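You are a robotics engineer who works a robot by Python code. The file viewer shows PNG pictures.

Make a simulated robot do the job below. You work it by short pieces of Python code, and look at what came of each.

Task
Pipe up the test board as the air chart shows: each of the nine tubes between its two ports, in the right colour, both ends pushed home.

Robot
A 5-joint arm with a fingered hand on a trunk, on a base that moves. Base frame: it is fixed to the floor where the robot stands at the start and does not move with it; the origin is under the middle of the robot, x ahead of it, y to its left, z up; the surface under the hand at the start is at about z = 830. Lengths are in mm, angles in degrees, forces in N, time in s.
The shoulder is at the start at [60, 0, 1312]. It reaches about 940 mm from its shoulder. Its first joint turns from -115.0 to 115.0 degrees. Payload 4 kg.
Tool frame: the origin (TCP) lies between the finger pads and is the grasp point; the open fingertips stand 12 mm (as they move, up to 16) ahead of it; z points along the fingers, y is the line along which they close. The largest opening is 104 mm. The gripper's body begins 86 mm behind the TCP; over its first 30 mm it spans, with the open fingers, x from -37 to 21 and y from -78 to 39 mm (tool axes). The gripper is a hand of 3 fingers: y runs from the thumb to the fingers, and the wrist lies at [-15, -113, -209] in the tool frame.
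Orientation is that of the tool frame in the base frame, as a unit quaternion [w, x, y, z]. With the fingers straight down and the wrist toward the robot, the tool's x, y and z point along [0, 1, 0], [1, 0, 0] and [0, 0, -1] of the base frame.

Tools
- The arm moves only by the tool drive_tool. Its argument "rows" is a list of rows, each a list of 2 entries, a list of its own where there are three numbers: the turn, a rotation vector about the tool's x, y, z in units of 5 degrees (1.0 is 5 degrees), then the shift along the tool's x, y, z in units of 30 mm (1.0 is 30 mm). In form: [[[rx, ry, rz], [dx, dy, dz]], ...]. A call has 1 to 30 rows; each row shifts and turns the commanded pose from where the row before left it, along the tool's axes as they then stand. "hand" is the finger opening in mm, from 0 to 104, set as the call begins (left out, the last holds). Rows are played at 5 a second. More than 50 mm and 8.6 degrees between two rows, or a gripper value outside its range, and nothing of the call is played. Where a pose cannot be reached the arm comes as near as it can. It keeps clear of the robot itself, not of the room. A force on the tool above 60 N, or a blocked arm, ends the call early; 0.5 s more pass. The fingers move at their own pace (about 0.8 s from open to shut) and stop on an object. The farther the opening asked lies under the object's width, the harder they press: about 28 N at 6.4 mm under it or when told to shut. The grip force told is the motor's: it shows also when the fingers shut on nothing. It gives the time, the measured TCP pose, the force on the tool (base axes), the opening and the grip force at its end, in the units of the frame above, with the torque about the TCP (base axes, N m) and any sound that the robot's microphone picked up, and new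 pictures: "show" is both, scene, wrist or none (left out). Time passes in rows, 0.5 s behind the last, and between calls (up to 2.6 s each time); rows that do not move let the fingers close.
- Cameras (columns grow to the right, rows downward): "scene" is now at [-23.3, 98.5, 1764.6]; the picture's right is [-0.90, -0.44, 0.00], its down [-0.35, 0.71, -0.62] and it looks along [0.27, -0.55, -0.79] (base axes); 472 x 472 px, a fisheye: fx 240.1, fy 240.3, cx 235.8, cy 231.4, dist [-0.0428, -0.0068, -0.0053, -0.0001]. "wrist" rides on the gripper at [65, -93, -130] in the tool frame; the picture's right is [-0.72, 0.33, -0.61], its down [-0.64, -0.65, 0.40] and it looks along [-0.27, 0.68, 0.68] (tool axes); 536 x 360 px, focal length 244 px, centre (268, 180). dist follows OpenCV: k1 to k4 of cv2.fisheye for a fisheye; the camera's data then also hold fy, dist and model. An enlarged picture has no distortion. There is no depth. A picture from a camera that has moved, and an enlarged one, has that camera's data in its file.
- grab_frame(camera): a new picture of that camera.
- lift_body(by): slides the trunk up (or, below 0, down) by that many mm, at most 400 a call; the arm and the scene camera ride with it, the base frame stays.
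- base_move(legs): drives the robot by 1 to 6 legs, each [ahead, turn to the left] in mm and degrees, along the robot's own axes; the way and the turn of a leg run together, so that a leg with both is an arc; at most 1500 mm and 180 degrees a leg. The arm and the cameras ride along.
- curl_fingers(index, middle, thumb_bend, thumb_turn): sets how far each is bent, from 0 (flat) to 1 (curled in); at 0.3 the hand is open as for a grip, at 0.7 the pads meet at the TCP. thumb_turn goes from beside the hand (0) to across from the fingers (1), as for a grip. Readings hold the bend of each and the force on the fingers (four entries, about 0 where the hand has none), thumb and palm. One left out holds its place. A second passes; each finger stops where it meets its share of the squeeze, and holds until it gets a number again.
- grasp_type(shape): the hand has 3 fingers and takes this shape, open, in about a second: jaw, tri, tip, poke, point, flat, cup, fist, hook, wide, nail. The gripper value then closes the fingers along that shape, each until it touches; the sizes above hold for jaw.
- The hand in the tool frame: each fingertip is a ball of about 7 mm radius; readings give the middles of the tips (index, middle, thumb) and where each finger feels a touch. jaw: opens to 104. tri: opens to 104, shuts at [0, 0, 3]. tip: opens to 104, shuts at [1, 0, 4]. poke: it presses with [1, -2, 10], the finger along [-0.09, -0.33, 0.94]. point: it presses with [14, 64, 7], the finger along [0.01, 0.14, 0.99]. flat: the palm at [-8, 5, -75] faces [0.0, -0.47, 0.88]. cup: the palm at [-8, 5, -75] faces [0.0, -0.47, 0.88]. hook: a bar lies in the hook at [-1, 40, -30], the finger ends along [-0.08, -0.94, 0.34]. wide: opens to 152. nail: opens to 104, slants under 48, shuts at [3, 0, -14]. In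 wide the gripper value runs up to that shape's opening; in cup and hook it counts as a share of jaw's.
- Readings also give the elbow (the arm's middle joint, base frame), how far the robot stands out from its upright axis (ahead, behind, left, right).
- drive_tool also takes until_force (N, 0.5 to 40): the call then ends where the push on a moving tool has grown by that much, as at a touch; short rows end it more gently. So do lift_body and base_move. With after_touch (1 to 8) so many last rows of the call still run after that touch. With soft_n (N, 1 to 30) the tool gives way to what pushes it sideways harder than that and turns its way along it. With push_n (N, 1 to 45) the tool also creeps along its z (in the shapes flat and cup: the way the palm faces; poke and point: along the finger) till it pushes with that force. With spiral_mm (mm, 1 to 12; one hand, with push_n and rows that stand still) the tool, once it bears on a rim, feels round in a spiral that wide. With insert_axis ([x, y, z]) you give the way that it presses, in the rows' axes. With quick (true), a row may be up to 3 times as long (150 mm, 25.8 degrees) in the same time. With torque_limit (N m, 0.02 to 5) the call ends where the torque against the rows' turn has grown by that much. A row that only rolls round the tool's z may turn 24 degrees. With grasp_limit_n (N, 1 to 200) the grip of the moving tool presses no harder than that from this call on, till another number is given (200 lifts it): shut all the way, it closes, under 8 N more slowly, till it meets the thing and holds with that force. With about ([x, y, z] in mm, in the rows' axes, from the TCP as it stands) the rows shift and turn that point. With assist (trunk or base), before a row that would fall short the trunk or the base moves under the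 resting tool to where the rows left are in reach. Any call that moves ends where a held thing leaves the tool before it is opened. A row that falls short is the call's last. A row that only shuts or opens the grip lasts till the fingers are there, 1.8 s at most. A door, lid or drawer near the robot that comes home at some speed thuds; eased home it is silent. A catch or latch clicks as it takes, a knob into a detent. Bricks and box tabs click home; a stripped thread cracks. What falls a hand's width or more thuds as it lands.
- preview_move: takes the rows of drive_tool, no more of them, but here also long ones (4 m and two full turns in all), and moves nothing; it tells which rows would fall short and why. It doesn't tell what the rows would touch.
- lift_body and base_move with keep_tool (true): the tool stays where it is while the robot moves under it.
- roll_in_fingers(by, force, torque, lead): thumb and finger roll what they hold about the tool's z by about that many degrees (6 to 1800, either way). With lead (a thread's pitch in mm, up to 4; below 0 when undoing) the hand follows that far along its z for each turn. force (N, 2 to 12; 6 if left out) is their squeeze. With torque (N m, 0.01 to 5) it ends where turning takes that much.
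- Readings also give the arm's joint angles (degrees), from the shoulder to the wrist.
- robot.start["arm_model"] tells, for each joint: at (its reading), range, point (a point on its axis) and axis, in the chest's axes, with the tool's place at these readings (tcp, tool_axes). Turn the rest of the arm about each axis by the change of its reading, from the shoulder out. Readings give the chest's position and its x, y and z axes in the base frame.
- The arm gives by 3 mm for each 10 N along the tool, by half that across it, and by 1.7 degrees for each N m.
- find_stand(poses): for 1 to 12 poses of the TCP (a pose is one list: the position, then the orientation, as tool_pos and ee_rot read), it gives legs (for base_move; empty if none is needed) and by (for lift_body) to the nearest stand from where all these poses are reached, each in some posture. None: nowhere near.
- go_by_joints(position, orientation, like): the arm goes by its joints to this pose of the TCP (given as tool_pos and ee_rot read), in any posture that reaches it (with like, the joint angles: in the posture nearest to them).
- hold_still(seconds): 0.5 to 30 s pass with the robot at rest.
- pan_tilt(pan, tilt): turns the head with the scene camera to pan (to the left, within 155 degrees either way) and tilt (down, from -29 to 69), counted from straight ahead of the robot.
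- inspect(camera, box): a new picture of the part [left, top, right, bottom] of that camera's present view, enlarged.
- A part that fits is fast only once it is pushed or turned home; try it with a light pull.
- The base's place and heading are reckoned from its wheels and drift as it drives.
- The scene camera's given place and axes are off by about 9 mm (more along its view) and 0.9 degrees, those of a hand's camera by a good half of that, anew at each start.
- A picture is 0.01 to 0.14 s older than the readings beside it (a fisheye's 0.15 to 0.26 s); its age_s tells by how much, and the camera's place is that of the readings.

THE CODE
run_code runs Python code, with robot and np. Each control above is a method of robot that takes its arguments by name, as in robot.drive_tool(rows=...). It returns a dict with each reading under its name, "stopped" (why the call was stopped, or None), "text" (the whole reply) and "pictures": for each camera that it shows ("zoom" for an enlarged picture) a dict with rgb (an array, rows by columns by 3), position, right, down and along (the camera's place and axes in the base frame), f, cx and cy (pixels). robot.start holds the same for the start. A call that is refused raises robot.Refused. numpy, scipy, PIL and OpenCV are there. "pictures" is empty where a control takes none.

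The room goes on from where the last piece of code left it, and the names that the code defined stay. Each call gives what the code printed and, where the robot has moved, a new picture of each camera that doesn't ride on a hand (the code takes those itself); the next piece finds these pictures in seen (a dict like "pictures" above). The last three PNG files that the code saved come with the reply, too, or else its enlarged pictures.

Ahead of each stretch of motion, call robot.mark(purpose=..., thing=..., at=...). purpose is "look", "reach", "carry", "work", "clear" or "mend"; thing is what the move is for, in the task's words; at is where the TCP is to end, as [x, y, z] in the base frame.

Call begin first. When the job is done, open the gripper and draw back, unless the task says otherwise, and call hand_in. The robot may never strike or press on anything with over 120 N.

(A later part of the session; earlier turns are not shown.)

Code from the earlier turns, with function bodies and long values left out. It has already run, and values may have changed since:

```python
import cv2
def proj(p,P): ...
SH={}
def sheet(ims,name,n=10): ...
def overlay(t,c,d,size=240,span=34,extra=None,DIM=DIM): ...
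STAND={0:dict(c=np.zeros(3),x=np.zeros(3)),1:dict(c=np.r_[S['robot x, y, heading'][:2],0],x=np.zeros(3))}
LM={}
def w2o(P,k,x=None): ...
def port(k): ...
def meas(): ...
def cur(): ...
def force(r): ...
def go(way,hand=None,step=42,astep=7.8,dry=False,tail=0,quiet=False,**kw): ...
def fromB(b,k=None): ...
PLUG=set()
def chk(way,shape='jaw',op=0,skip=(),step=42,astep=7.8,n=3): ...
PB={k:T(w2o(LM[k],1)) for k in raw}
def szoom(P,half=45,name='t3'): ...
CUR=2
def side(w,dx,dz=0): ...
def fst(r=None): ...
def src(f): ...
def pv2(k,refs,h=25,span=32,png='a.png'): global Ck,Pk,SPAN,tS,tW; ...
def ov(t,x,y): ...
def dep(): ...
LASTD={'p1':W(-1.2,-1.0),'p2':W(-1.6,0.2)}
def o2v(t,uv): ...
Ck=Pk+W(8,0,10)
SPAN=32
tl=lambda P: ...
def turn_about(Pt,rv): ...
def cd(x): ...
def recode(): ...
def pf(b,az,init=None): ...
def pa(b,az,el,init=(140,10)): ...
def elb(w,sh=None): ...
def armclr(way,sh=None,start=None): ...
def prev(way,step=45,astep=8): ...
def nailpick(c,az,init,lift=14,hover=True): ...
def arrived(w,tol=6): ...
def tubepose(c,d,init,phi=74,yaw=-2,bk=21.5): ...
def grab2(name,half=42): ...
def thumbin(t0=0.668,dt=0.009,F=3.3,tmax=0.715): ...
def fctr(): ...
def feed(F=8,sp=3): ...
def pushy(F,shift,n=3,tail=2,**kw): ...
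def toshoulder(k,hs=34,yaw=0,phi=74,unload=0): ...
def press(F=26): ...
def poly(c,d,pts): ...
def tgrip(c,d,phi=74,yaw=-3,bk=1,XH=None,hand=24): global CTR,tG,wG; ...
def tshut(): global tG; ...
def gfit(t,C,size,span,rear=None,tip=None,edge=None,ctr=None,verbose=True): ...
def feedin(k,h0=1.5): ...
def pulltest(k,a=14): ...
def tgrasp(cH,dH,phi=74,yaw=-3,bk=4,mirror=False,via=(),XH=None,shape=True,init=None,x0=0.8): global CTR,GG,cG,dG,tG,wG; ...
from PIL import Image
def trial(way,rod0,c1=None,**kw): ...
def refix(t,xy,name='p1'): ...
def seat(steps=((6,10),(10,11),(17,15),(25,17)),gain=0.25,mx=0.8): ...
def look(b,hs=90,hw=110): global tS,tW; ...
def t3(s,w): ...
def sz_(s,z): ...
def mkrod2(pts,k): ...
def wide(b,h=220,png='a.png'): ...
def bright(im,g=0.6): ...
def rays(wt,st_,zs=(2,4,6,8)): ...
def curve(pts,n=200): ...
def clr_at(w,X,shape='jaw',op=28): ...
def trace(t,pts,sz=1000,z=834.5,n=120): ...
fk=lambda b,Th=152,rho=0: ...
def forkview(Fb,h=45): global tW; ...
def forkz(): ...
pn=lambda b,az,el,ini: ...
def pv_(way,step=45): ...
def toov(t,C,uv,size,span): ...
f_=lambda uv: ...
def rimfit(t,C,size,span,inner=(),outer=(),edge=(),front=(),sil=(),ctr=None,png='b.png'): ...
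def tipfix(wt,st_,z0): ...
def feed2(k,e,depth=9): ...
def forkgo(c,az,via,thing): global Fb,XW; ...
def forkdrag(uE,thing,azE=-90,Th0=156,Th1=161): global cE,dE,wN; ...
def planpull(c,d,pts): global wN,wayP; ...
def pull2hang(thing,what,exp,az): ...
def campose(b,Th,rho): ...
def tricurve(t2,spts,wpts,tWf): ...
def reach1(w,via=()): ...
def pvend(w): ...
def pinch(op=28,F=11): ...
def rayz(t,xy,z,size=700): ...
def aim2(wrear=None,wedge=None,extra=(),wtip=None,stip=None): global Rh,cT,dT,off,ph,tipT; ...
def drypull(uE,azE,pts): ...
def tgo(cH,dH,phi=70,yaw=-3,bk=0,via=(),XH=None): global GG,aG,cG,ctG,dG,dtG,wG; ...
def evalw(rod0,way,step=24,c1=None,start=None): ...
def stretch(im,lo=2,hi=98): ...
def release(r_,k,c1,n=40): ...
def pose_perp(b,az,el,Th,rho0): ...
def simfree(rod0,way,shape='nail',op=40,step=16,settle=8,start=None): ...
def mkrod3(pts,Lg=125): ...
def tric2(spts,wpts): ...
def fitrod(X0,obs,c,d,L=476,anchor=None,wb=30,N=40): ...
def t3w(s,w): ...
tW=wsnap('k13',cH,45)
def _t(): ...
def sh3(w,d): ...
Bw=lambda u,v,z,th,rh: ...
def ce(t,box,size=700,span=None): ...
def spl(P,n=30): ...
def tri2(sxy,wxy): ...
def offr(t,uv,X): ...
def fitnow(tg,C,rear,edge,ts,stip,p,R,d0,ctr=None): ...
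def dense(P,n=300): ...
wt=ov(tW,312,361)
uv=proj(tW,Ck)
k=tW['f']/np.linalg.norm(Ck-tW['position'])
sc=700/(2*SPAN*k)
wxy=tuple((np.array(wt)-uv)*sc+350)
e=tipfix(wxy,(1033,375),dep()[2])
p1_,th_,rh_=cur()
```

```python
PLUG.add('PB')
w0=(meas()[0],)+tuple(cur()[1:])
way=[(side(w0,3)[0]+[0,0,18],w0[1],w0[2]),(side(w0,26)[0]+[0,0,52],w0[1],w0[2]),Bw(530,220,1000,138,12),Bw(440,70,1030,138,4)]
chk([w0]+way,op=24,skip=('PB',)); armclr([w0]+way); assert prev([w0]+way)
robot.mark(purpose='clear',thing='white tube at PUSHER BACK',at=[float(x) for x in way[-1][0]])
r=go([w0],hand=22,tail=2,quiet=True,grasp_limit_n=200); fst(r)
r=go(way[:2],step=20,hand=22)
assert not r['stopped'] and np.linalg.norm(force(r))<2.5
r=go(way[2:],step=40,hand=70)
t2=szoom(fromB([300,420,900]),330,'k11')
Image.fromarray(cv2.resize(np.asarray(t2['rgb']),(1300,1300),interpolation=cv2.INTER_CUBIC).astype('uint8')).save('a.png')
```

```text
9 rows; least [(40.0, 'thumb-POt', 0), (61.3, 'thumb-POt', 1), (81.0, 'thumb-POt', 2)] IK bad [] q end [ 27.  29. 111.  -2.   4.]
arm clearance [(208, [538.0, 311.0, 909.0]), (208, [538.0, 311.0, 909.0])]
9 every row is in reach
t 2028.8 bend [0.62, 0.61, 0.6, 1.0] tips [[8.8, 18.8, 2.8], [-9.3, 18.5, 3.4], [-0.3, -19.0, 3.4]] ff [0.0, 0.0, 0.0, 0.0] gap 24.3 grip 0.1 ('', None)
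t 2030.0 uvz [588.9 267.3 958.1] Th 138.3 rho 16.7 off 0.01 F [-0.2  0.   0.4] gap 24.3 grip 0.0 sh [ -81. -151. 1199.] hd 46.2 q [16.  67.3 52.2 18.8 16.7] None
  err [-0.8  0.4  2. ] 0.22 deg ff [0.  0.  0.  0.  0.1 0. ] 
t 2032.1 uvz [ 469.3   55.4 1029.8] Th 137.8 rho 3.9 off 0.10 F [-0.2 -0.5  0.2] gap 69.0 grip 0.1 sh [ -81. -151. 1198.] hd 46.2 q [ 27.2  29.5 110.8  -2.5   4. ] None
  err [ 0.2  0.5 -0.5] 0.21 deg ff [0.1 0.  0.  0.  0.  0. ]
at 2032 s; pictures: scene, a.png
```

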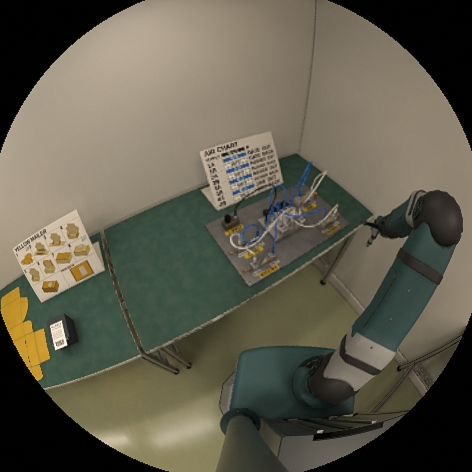

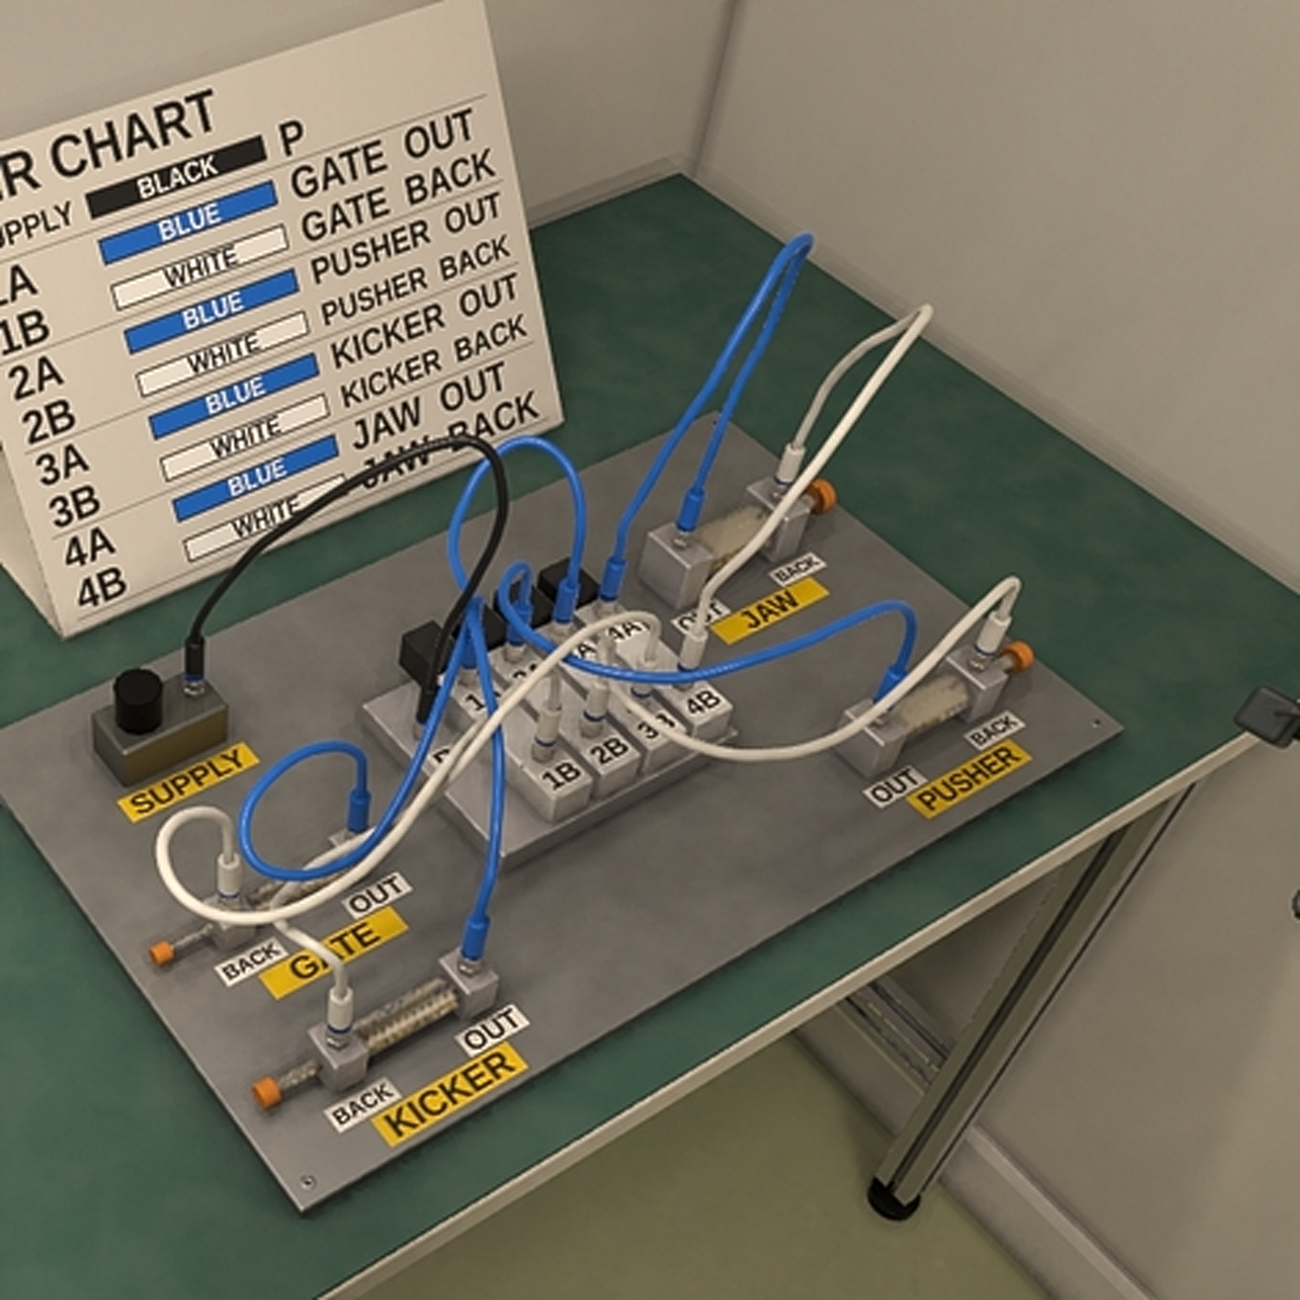

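```python
ims=[]
for k in PB:
    P=port(k); t=szoom(P+[0,0,12],26,'k11')
    im=overlay(t,P+[0,0,12],None,290,27).copy()
    cv2.putText(im,k,(5,22),cv2.FONT_HERSHEY_SIMPLEX,0.7,(255,255,0),2); ims.append(bright(im,0.8))
sheet(ims,'a.png',6)
t2=szoom(fromB([200,390,930]),150,'k11')
Image.fromarray(cv2.resize(np.asarray(t2['rgb']),(1200,1200),interpolation=cv2.INTER_CUBIC).astype('uint8')).save('b.png')
tw=robot.grab_frame(camera='wrist')['pictures']['wrist']
Image.fromarray(cv2.resize(np.asarray(tw['rgb']),(1340,900),interpolation=cv2.INTER_CUBIC).astype('uint8')).save('c.png')
```

```text
at 2032 s; pictures: a.png, b.png, c.png
```

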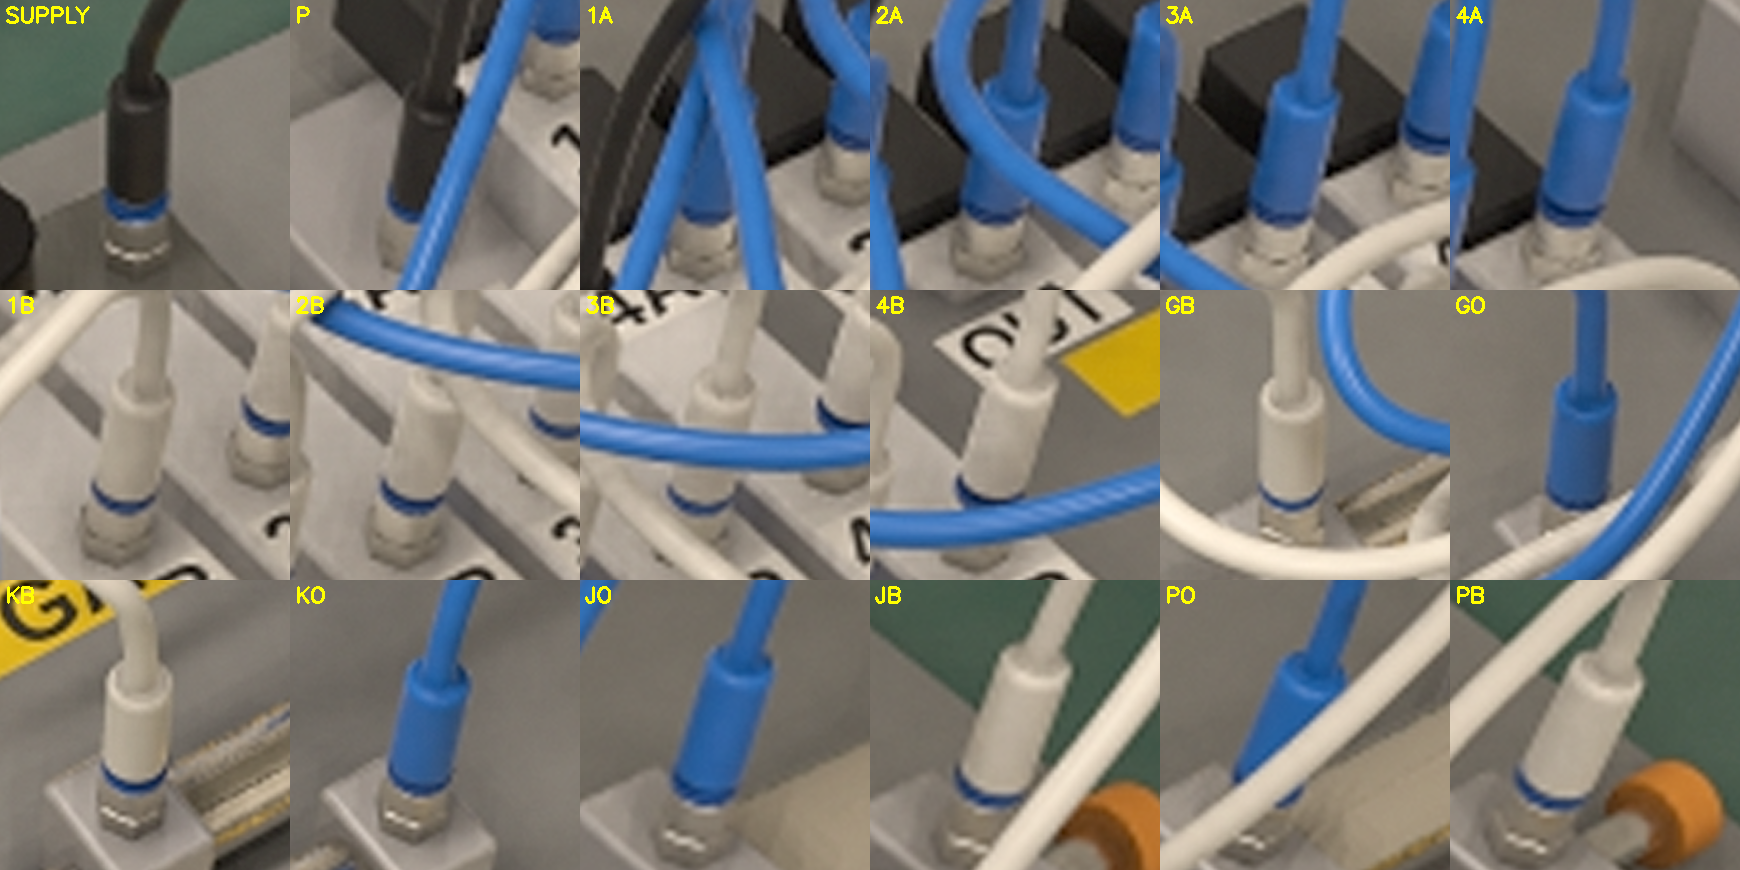

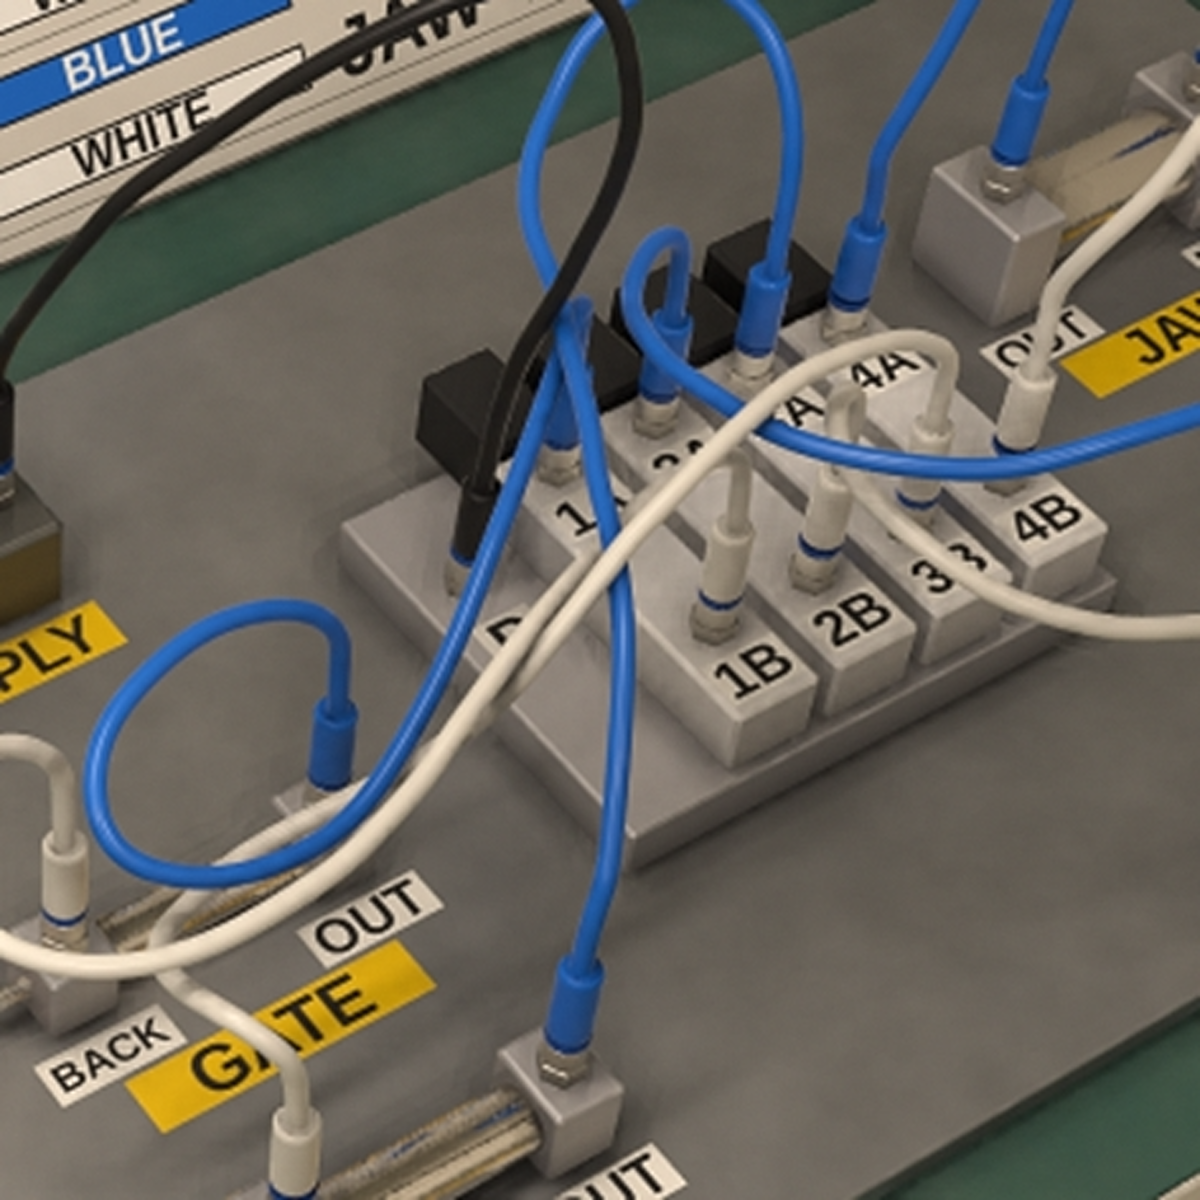

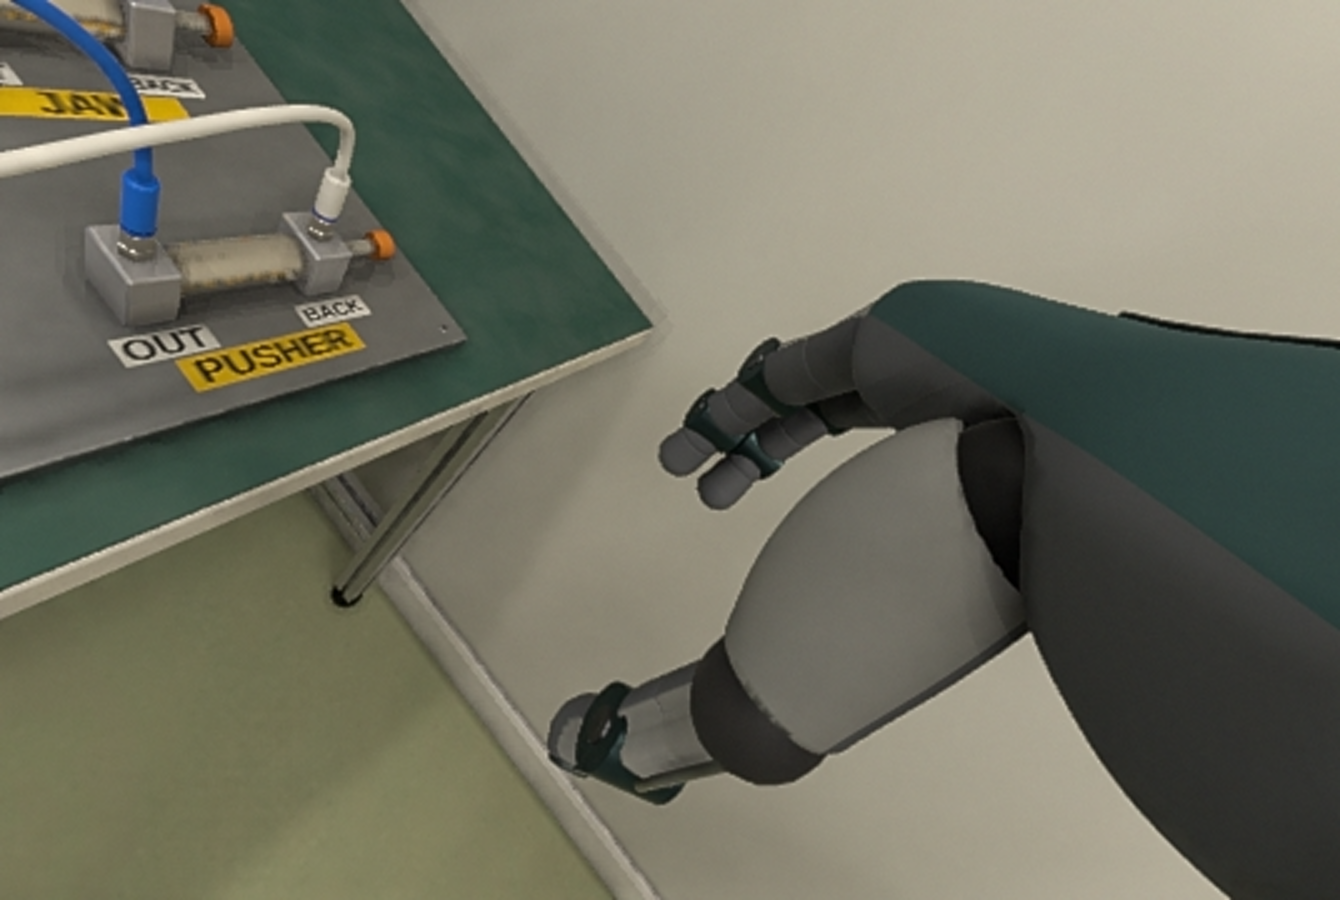

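```python
ims=[]
for k in ('SUPPLY','P','2A','3A','4A','2B','4B','JO','JB','KO','PB','KB'):
    P=port(k)+LASTD['p2']; t=szoom(P+[0,0,12],22,'k11')
    im=bright(overlay(t,P+[0,0,13.0],np.array([0,0,-1.]),440,22,extra=[(P+[0,0,25.7],0.3)]),0.75).copy()
    cv2.putText(im,k,(5,22),cv2.FONT_HERSHEY_SIMPLEX,0.7,(255,255,0),2); ims.append(im)
sheet(ims,'a.png',4)
```

```text
at 2032 s; pictures: a.png
```

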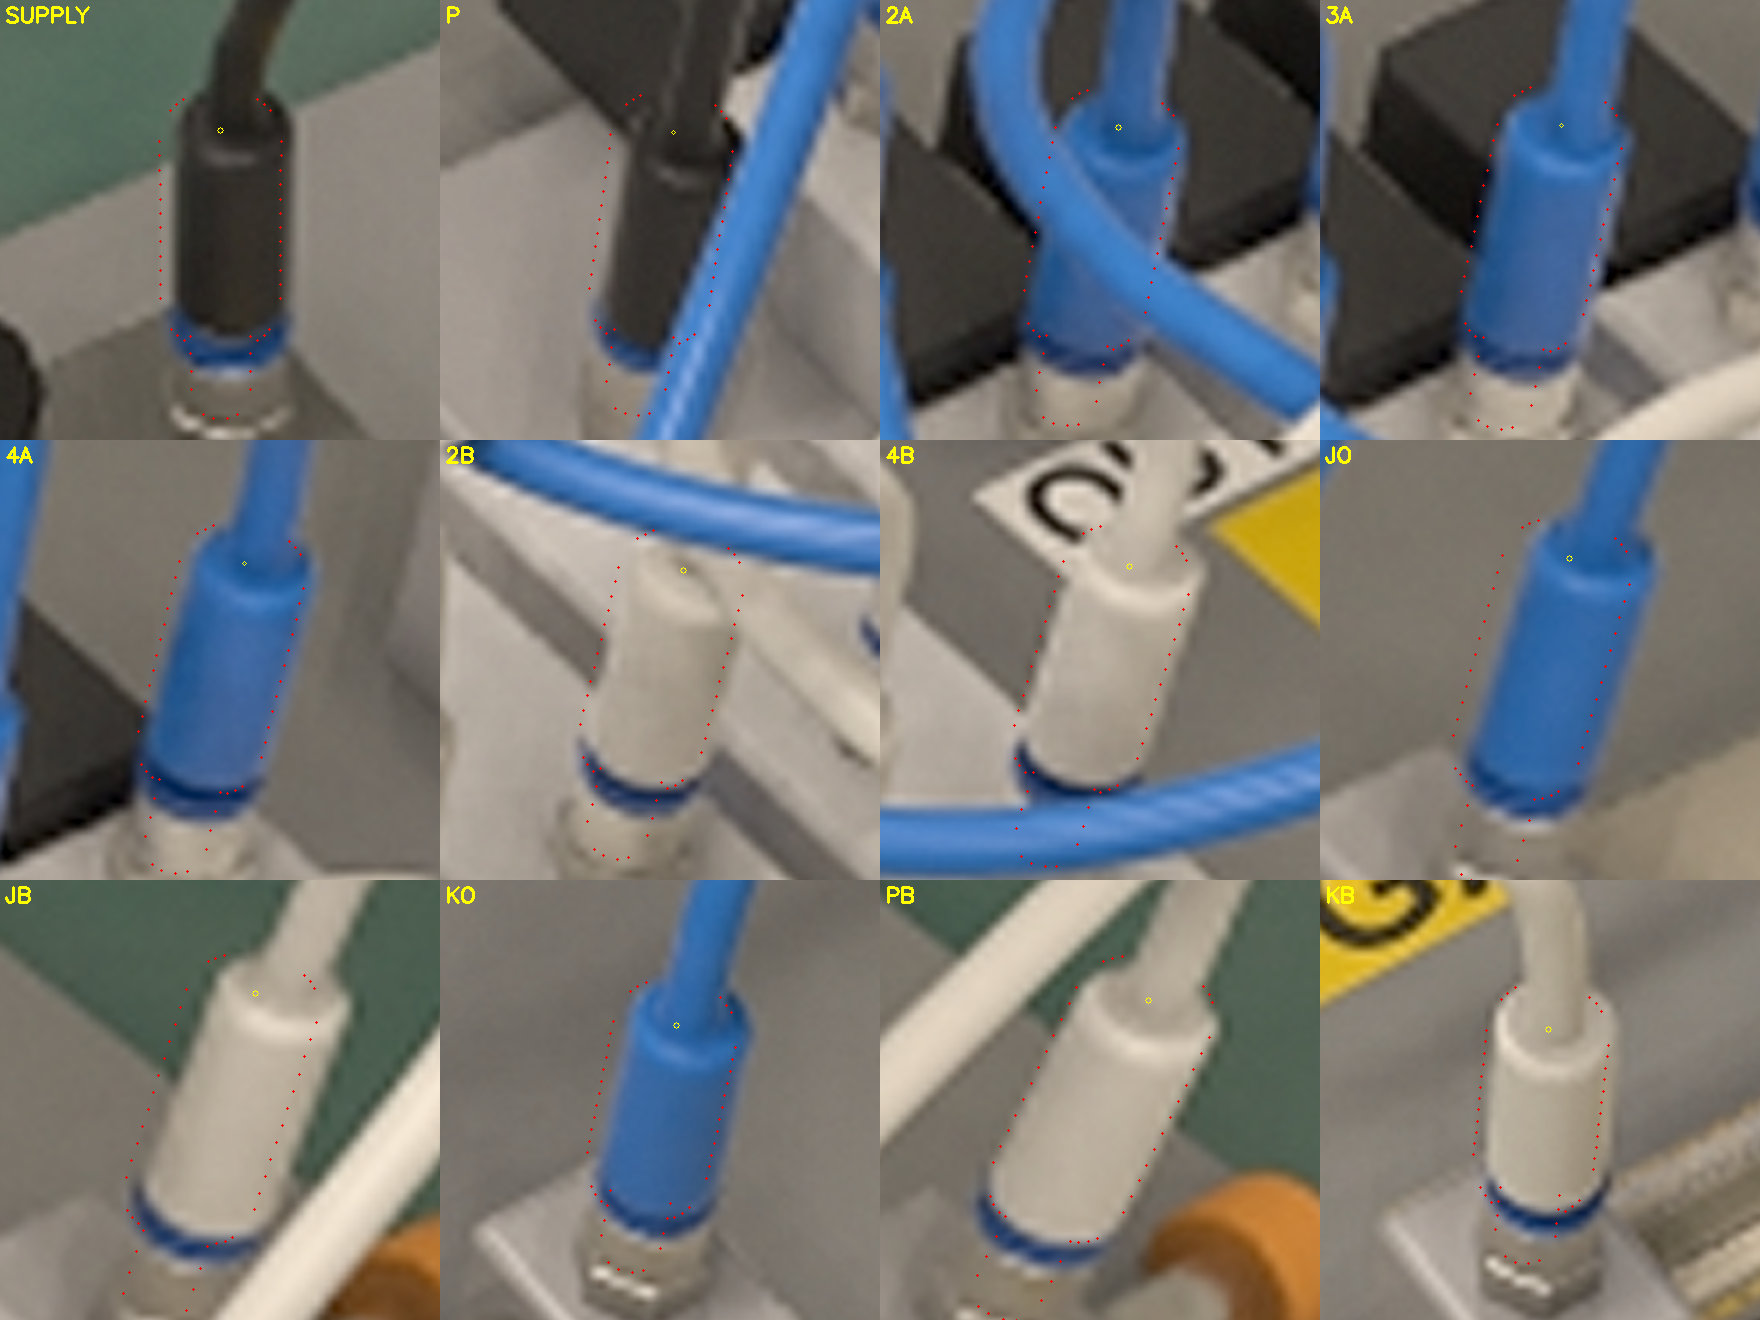

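```python
ims=[]
for k in ('SUPPLY','P','4A','3A','GO','GB'):
    P=port(k)+LASTD['p2']; acc=[]
    for i in range(4):
        t=szoom(P+[0,0,6],22,'k11'); acc.append(overlay(t,P+[0,0,8],None,580,22).astype(float))
    im=bright(np.mean(acc,0),0.6).copy()
    v=P-t['position']; print(k,'cos el %.3f'%(np.linalg.norm(v[:2])/np.linalg.norm(v)),'px/mm %.2f'%(580/44))
    cv2.putText(im,k,(5,22),cv2.FONT_HERSHEY_SIMPLEX,0.7,(255,255,0),2); ims.append(im)
sheet(ims,'a.png',3)
import os; print(sorted(os.listdir('.'))[:60]); print(list(SH))
```

```text
SUPPLY cos el 0.690 px/mm 13.18
P cos el 0.680 px/mm 13.18
4A cos el 0.738 px/mm 13.18
3A cos el 0.727 px/mm 13.18
GO cos el 0.631 px/mm 13.18
GB cos el 0.599 px/mm 13.18
['.link', '.mark', '.new', '.shown', 'a.png', 'b.png', 'c.png', 'd.png', 'e.png', 'f.png', 'high.png', 'low.png', 'now.json', 'o.png', 'o2.png', 'of.png', 'ow.png', 'p.png', 'pics', 'printed.txt', 'q.png', 's.png', 'w.png', 'w2.png']
['s0', 'w0', 's1', 's2', 'w2', 'w3', 'w4', 'w5', 'w6', 'w7', 'w8', 'w9', 'w10', 'w11', 'w12', 'w13', 'w14', 'w15', 'w16', 'w17', 't1', 'w18', 't2', 'w19', 'w20', 's3', 'w21', 'w22', 'w23', 'w24', 's4', 'w25', 'w26', 'w27', 'w28', 't3', 'w29', 'w30', 's5', 's6', 'w31', 's7', 'w32', 's8', 's9', 'w33', 'w34', 'w35', 'w36', 'w37', 'w38', 'w39', 'w40', 'w41', 'w42', 's10', 'w43', 'w44', 'f3', 'f4', 'f5', 'f6', 'h1', 'h2', 'h3', 'h4', 'h5', 'h6', 'g1', 'g2', 'g3', 'g4', 'g5w', 'g5s', 'g6w', 'g6s', 'h7', 'h8', 'g7w', 'g7s', 'g8w', 'g8s', 'g9w', 'g9s', 'g10w', 'g10s', 'g11w', 'g11s', 'k1', 'k2', 'k3', 'k4', 'k5', 'k6', 'k7', 'k8', 'k9', 'k10', 'p1', 'p2', 'p3', 'g8', 'f0', 'g1w', 'g1s', 'f1', 'f2', 'r7', 'r8', 'h0', 'r9', 'k11', 'k12', 'r10', 'r11', 'k13', 'k14']
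at 2032 s; pictures: a.png
```

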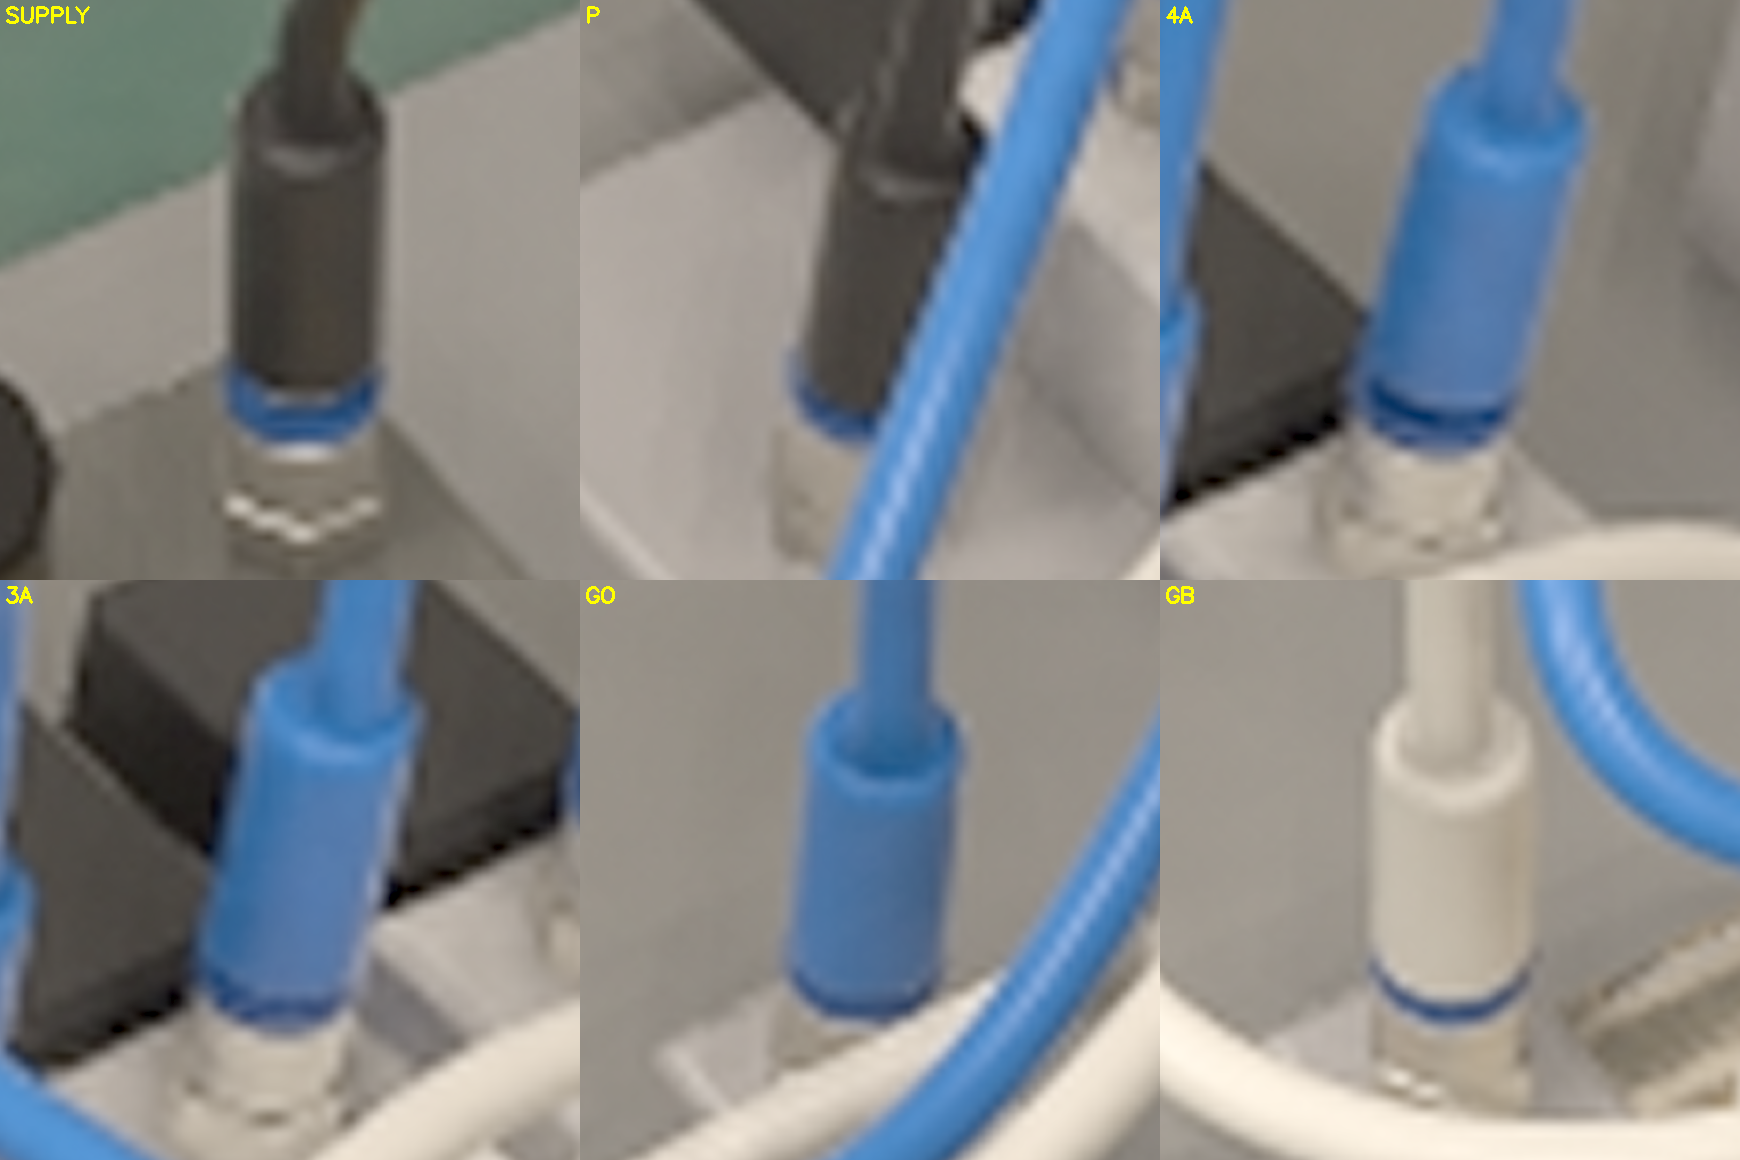

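```python
L=os.listdir('pics')
import json,re
ids=sorted({(int(f.split('_')[0]),f.split('_')[1].split('.')[0]) for f in L})
print(ids[-3:])
for i,c in (ids[2],ids[-1],ids[1500]):
    print(i,c,open('pics/%03d_%s.json'%(i,c)).read()[:700])
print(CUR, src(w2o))
```

```text
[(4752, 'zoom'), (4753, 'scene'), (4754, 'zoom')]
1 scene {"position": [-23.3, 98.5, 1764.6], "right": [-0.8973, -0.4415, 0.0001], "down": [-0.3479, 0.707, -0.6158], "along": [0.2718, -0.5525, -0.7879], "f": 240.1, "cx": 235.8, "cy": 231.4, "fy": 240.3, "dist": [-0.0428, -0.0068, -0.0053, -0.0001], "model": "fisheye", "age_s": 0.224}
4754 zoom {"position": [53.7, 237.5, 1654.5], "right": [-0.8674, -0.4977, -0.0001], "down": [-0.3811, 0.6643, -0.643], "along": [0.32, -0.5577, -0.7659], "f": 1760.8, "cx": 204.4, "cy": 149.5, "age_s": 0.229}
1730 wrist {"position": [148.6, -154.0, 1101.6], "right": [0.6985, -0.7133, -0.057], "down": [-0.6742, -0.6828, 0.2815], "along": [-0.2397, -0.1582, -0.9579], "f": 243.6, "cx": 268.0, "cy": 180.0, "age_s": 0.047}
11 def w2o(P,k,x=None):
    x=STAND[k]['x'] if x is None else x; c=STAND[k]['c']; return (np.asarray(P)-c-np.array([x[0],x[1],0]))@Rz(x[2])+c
at 2032 s; pictures: none, as the robot has not moved
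```

```python
META={}
for i,c in ids:
    if c=='zoom':
        m=json.load(open('pics/%03d_%s.json'%(i,c))); META[i]=m
def views(k,minres=1.5,mar=0):
    Ps=[w2o(LM[k],s) for s in range(len(STAND))]; P=np.mean(Ps,0); out=[]
    for i,m in META.items():
        v=P+[0,0,8]-np.array(m['position']); z=v@m['along']
        if z<50: continue
        x=m['f']*(v@m['right'])/z+m['cx']; y=m['f']*(v@m['down'])/z+m['cy']; res=m['f']/z
        if res<minres: continue
        W_,H_=Image.open('pics/%03d_zoom.png'%i).size
        if mar<x<W_-mar and mar<y<H_-mar: out.append((i,round(res,1),round(z),round(x),round(y),W_))
    return out
print(np.round([w2o(LM['SUPPLY'],s)-LM['SUPPLY'] for s in range(len(STAND))]))
V=views('SUPPLY',1.2); print(len(V)); print([(a[0],a[1],a[2]) for a in V])
```

```text
[[  0.   0.   0.]
 [-13.   5.   0.]
 [-11.  -5.   0.]
 [-20. -25.   0.]
 [-16.  -8.   0.]
 [  0.   0.   0.]
 [-17. -19.   0.]
 [ -0.  -0.   0.]
 [-30. -32.   0.]
 [-31. -40.   0.]
 [-32. -33.   0.]
 [-34. -49.   0.]]
81
[(93, np.float64(1.5), 1061), (115, np.float64(1.7), 1061), (132, np.float64(1.8), 945), (153, np.float64(3.4), 283), (533, np.float64(4.2), 195), (541, np.float64(3.0), 276), (559, np.float64(1.7), 1040), (588, np.float64(2.5), 397), (618, np.float64(4.3), 227), (623, np.float64(4.3), 227), (655, np.float64(4.5), 218), (697, np.float64(1.7), 1040), (789, np.float64(2.3), 423), (839, np.float64(2.3), 423), (909, np.float64(1.6), 1053), (949, np.float64(1.4), 870), (950, np.float64(1.6), 870), (954, np.float64(1.8), 870), (955, np.float64(1.9), 870), (978, np.float64(1.7), 1045), (982, np.float64(1.7), 1045), (1135, np.float64(1.8), 936), (1185, np.float64(1.9), 924), (1189, np.float64(1.9), 924), (1293, np.float64(6.2), 192), (1295, np.float64(1.9), 925), (1299, np.float64(6.3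), 187), (1301, np.float64(1.9), 925), (1305, np.float64(6.5), 181), (1307, np.float64(1.9), 925), (1313, np.float64(6.7), 176), (1315, np.float64(1.9), 926), (1320, np.float64(6.8), 175), (1322, np.float64(1.9), 925), (1327, np.float64(5.3), 182), (1329, np.float64(1.9), 925), (1340, np.float64(5.3), 191), (1342, np.float64(1.9), 925), (1351, np.float64(5.3), 185), (1353, np.float64(1.9), 928), (1367, np.float64(1.3), 924), (1374, np.float64(1.9), 925), (1381, np.float64(1.9), 925), (1387, np.float64(1.9), 925), (1393, np.float64(1.9), 925), (1508, np.float64(1.4), 925), (1512, np.float64(1.4), 925), (1536, np.float64(1.2), 924), (1548, np.float64(1.9), 925), (1576, np.float64(1.4), 923), (1589, np.float64(1.2), 361), (1813, np.float64(1.3), 925), (1983, np.float64(1.7), 815), (1984, np.float64(1.6), 815), (2036, np.float64(1.8), 923), (2092, np.float64(1.3), 511), (2098, np.float64(1.8), 954), (2296, np.float64(1.8), 976), (3009, np.float64(1.7), 1036), (3332, np.float64(1.7), 1036), (3337, np.float64(1.7), 1036), (3341, np.float64(1.7), 1036), (3346, np.float64(1.7), 1036), (3353, np.float64(1.7), 1036), (3357, np.float64(1.7), 1036), (3360, np.float64(1.7), 1036), (3367, np.float64(1.7), 1037), (3374, np.float64(1.7), 1038), (4260, np.float64(1.5), 1036), (4377, np.float64(1.7), 1036), (4645, np.float64(1.7), 1036), (4665, np.float64(1.7), 1036), (4684, np.float64(1.7), 1036), (4708, np.float64(1.7), 1036), (4710, np.float64(1.7), 1036), (4712, np.float64(1.7), 1036), (4714, np.float64(1.7), 1036), (4748, np.float64(1.7), 1036), (4750, np.float64(1.7), 1036), (4752, np.float64(1.7), 1036), (4754, np.float64(1.7), 1036)]
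at 2032 s; pictures: none, as the robot has not moved
```

```python
def csheet(V,sel,png,span=48,size=350,cols=5):
    ims=[]
    for i,res,z,x,y,W_ in V:
        if i not in sel: continue
        im=np.asarray(Image.open('pics/%03d_zoom.png'%i).convert('RGB')); sc=size/(2*span*res)
        M=np.array([[sc,0,size/2-sc*x],[0,sc,size/2-sc*y]]); a=bright(cv2.warpAffine(im,M,(size,size),flags=cv2.INTER_CUBIC),0.7).copy()
        cv2.putText(a,str(i),(5,22),cv2.FONT_HERSHEY_SIMPLEX,0.7,(255,255,0),2); ims.append(a)
    sheet(ims,png,cols)
csheet(V,{1313,1320,1327,1329,1340,1342,1351,1353,1367,1374,1381,1393,1508,1548,1576,1813,1983,2036,2098,2296,3009,3374,4260,4377,4754},'a.png')
```

```text
at 2032 s; pictures: a.png
```

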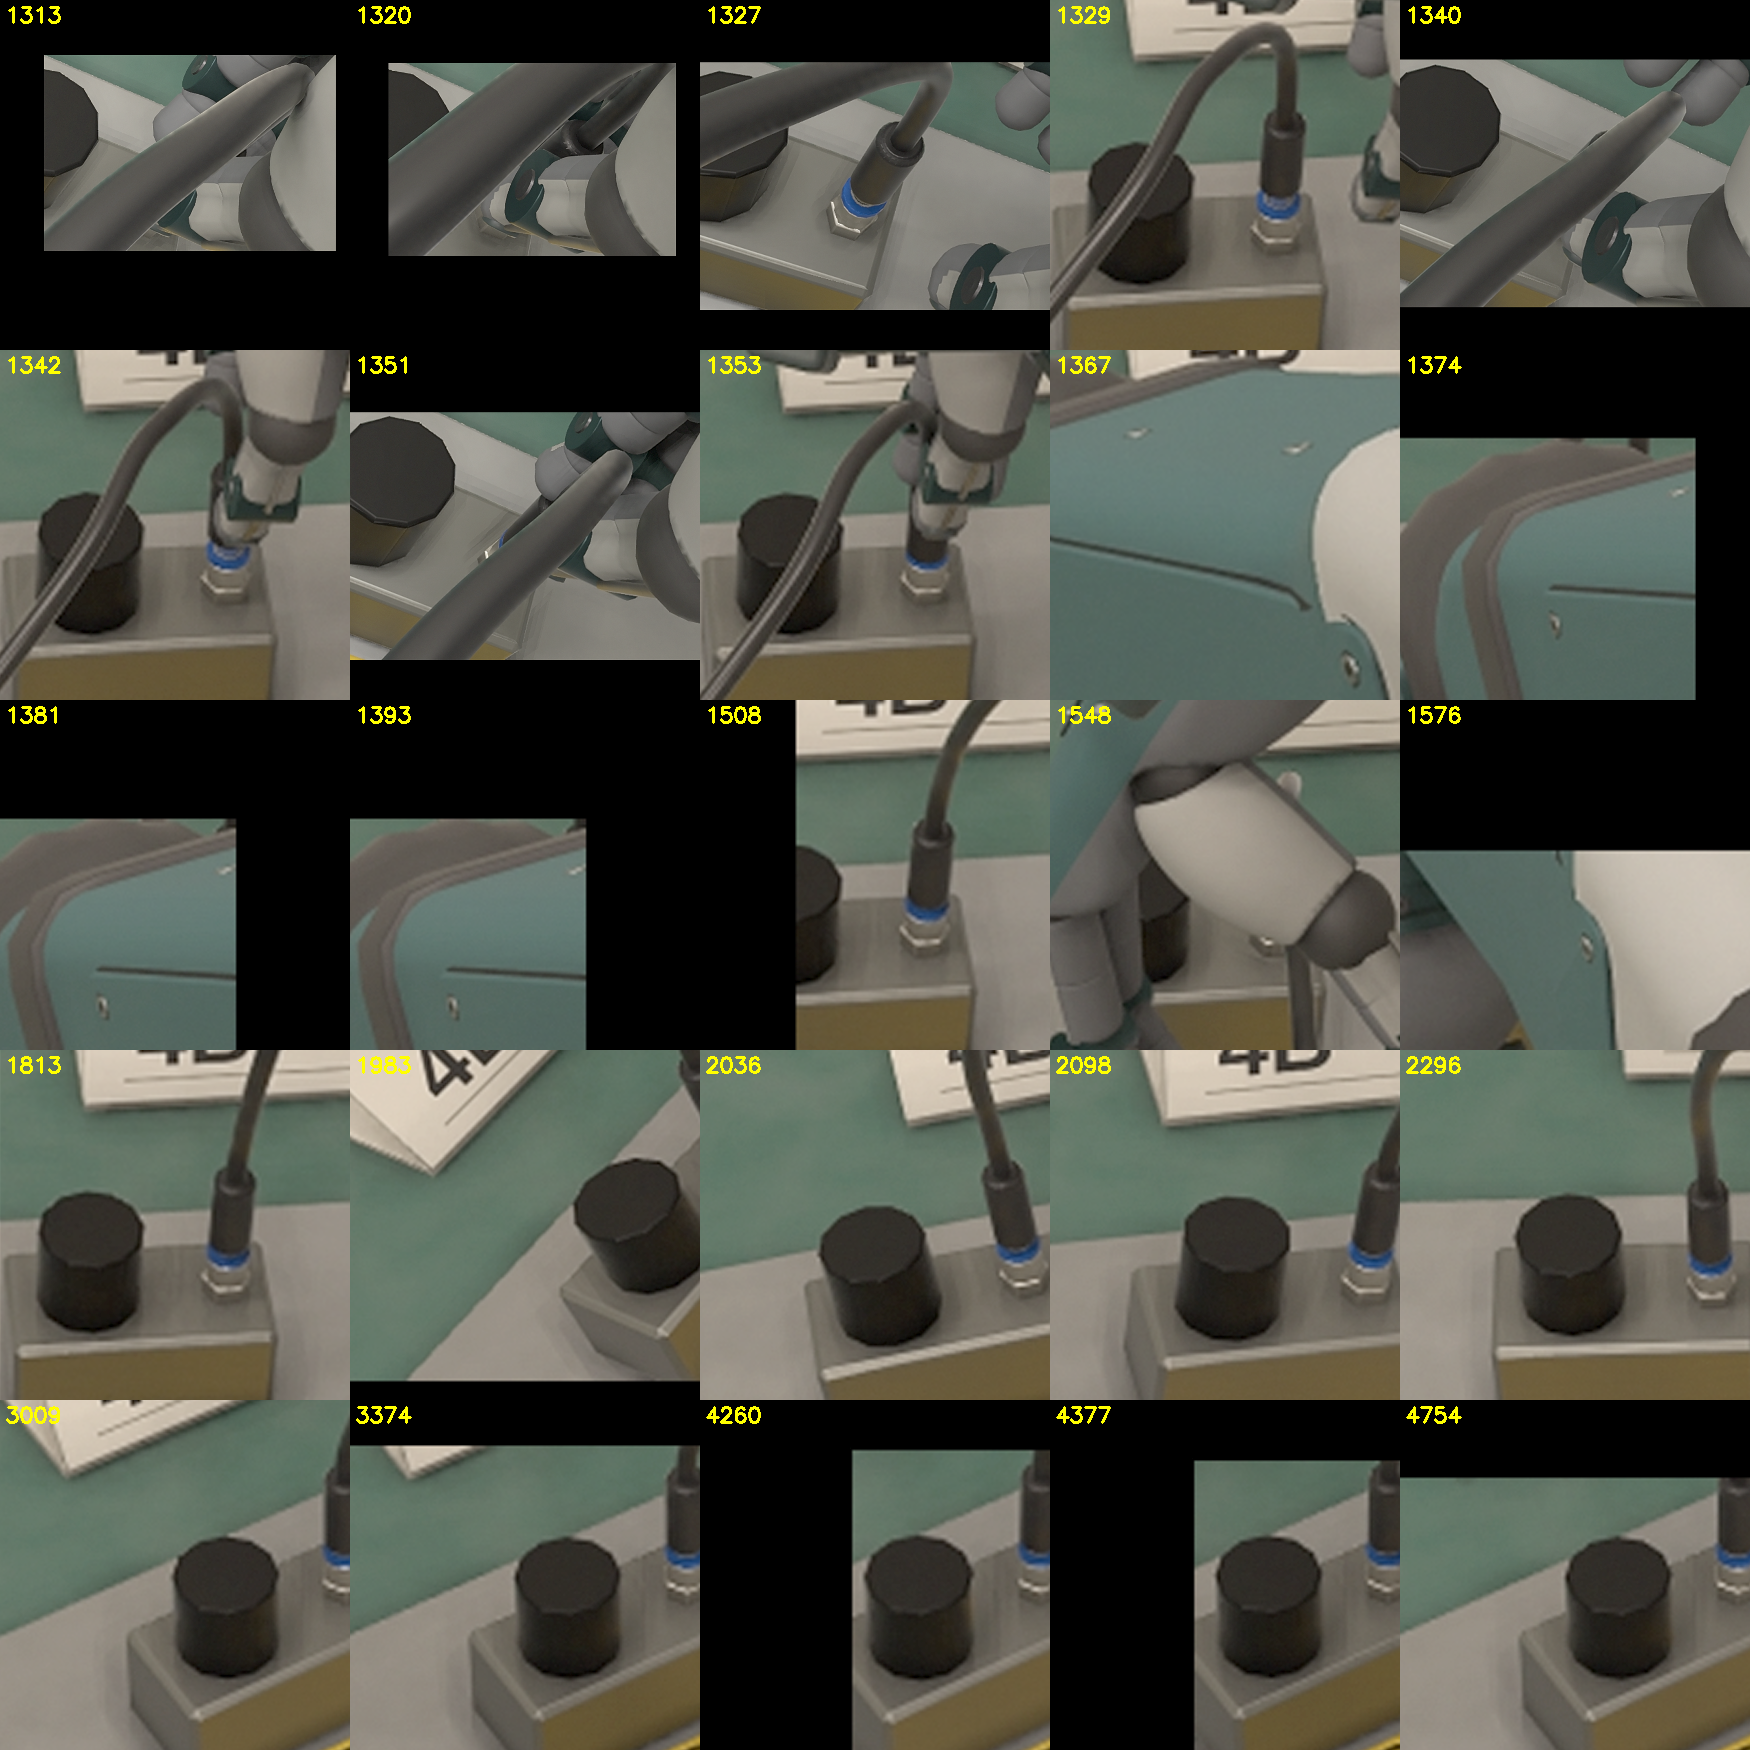

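```python
Vd={a[0]:a for a in V}
def crop(i,px,span=22,size=430):
    _,res,z,x,y,W_=Vd[i]; sc0=350/(2*48*res); cx=x+(px[0]%350-175)/sc0; cy=y+(px[1]%350-175)/sc0
    im=np.asarray(Image.open('pics/%03d_zoom.png'%i).convert('RGB')); sc=size/(2*span*res)
    a=bright(cv2.warpAffine(im,np.array([[sc,0,size/2-sc*cx],[0,sc,size/2-sc*cy]]),(size,size),flags=cv2.INTER_CUBIC),0.6).copy()
    cv2.putText(a,str(i),(5,22),cv2.FONT_HERSHEY_SIMPLEX,0.7,(255,255,0),2); return a
sheet([crop(1329,(1279,185)),crop(1353,(927,538)),crop(1508,(928,888)),crop(1813,(230,1235)),crop(2098,(1373,1232)),crop(2296,(1710,1240)),crop(3009,(342,1535)),crop(4754,(1735,1535))],'a.png',4)
```

```text
at 2032 s; pictures: a.png
```

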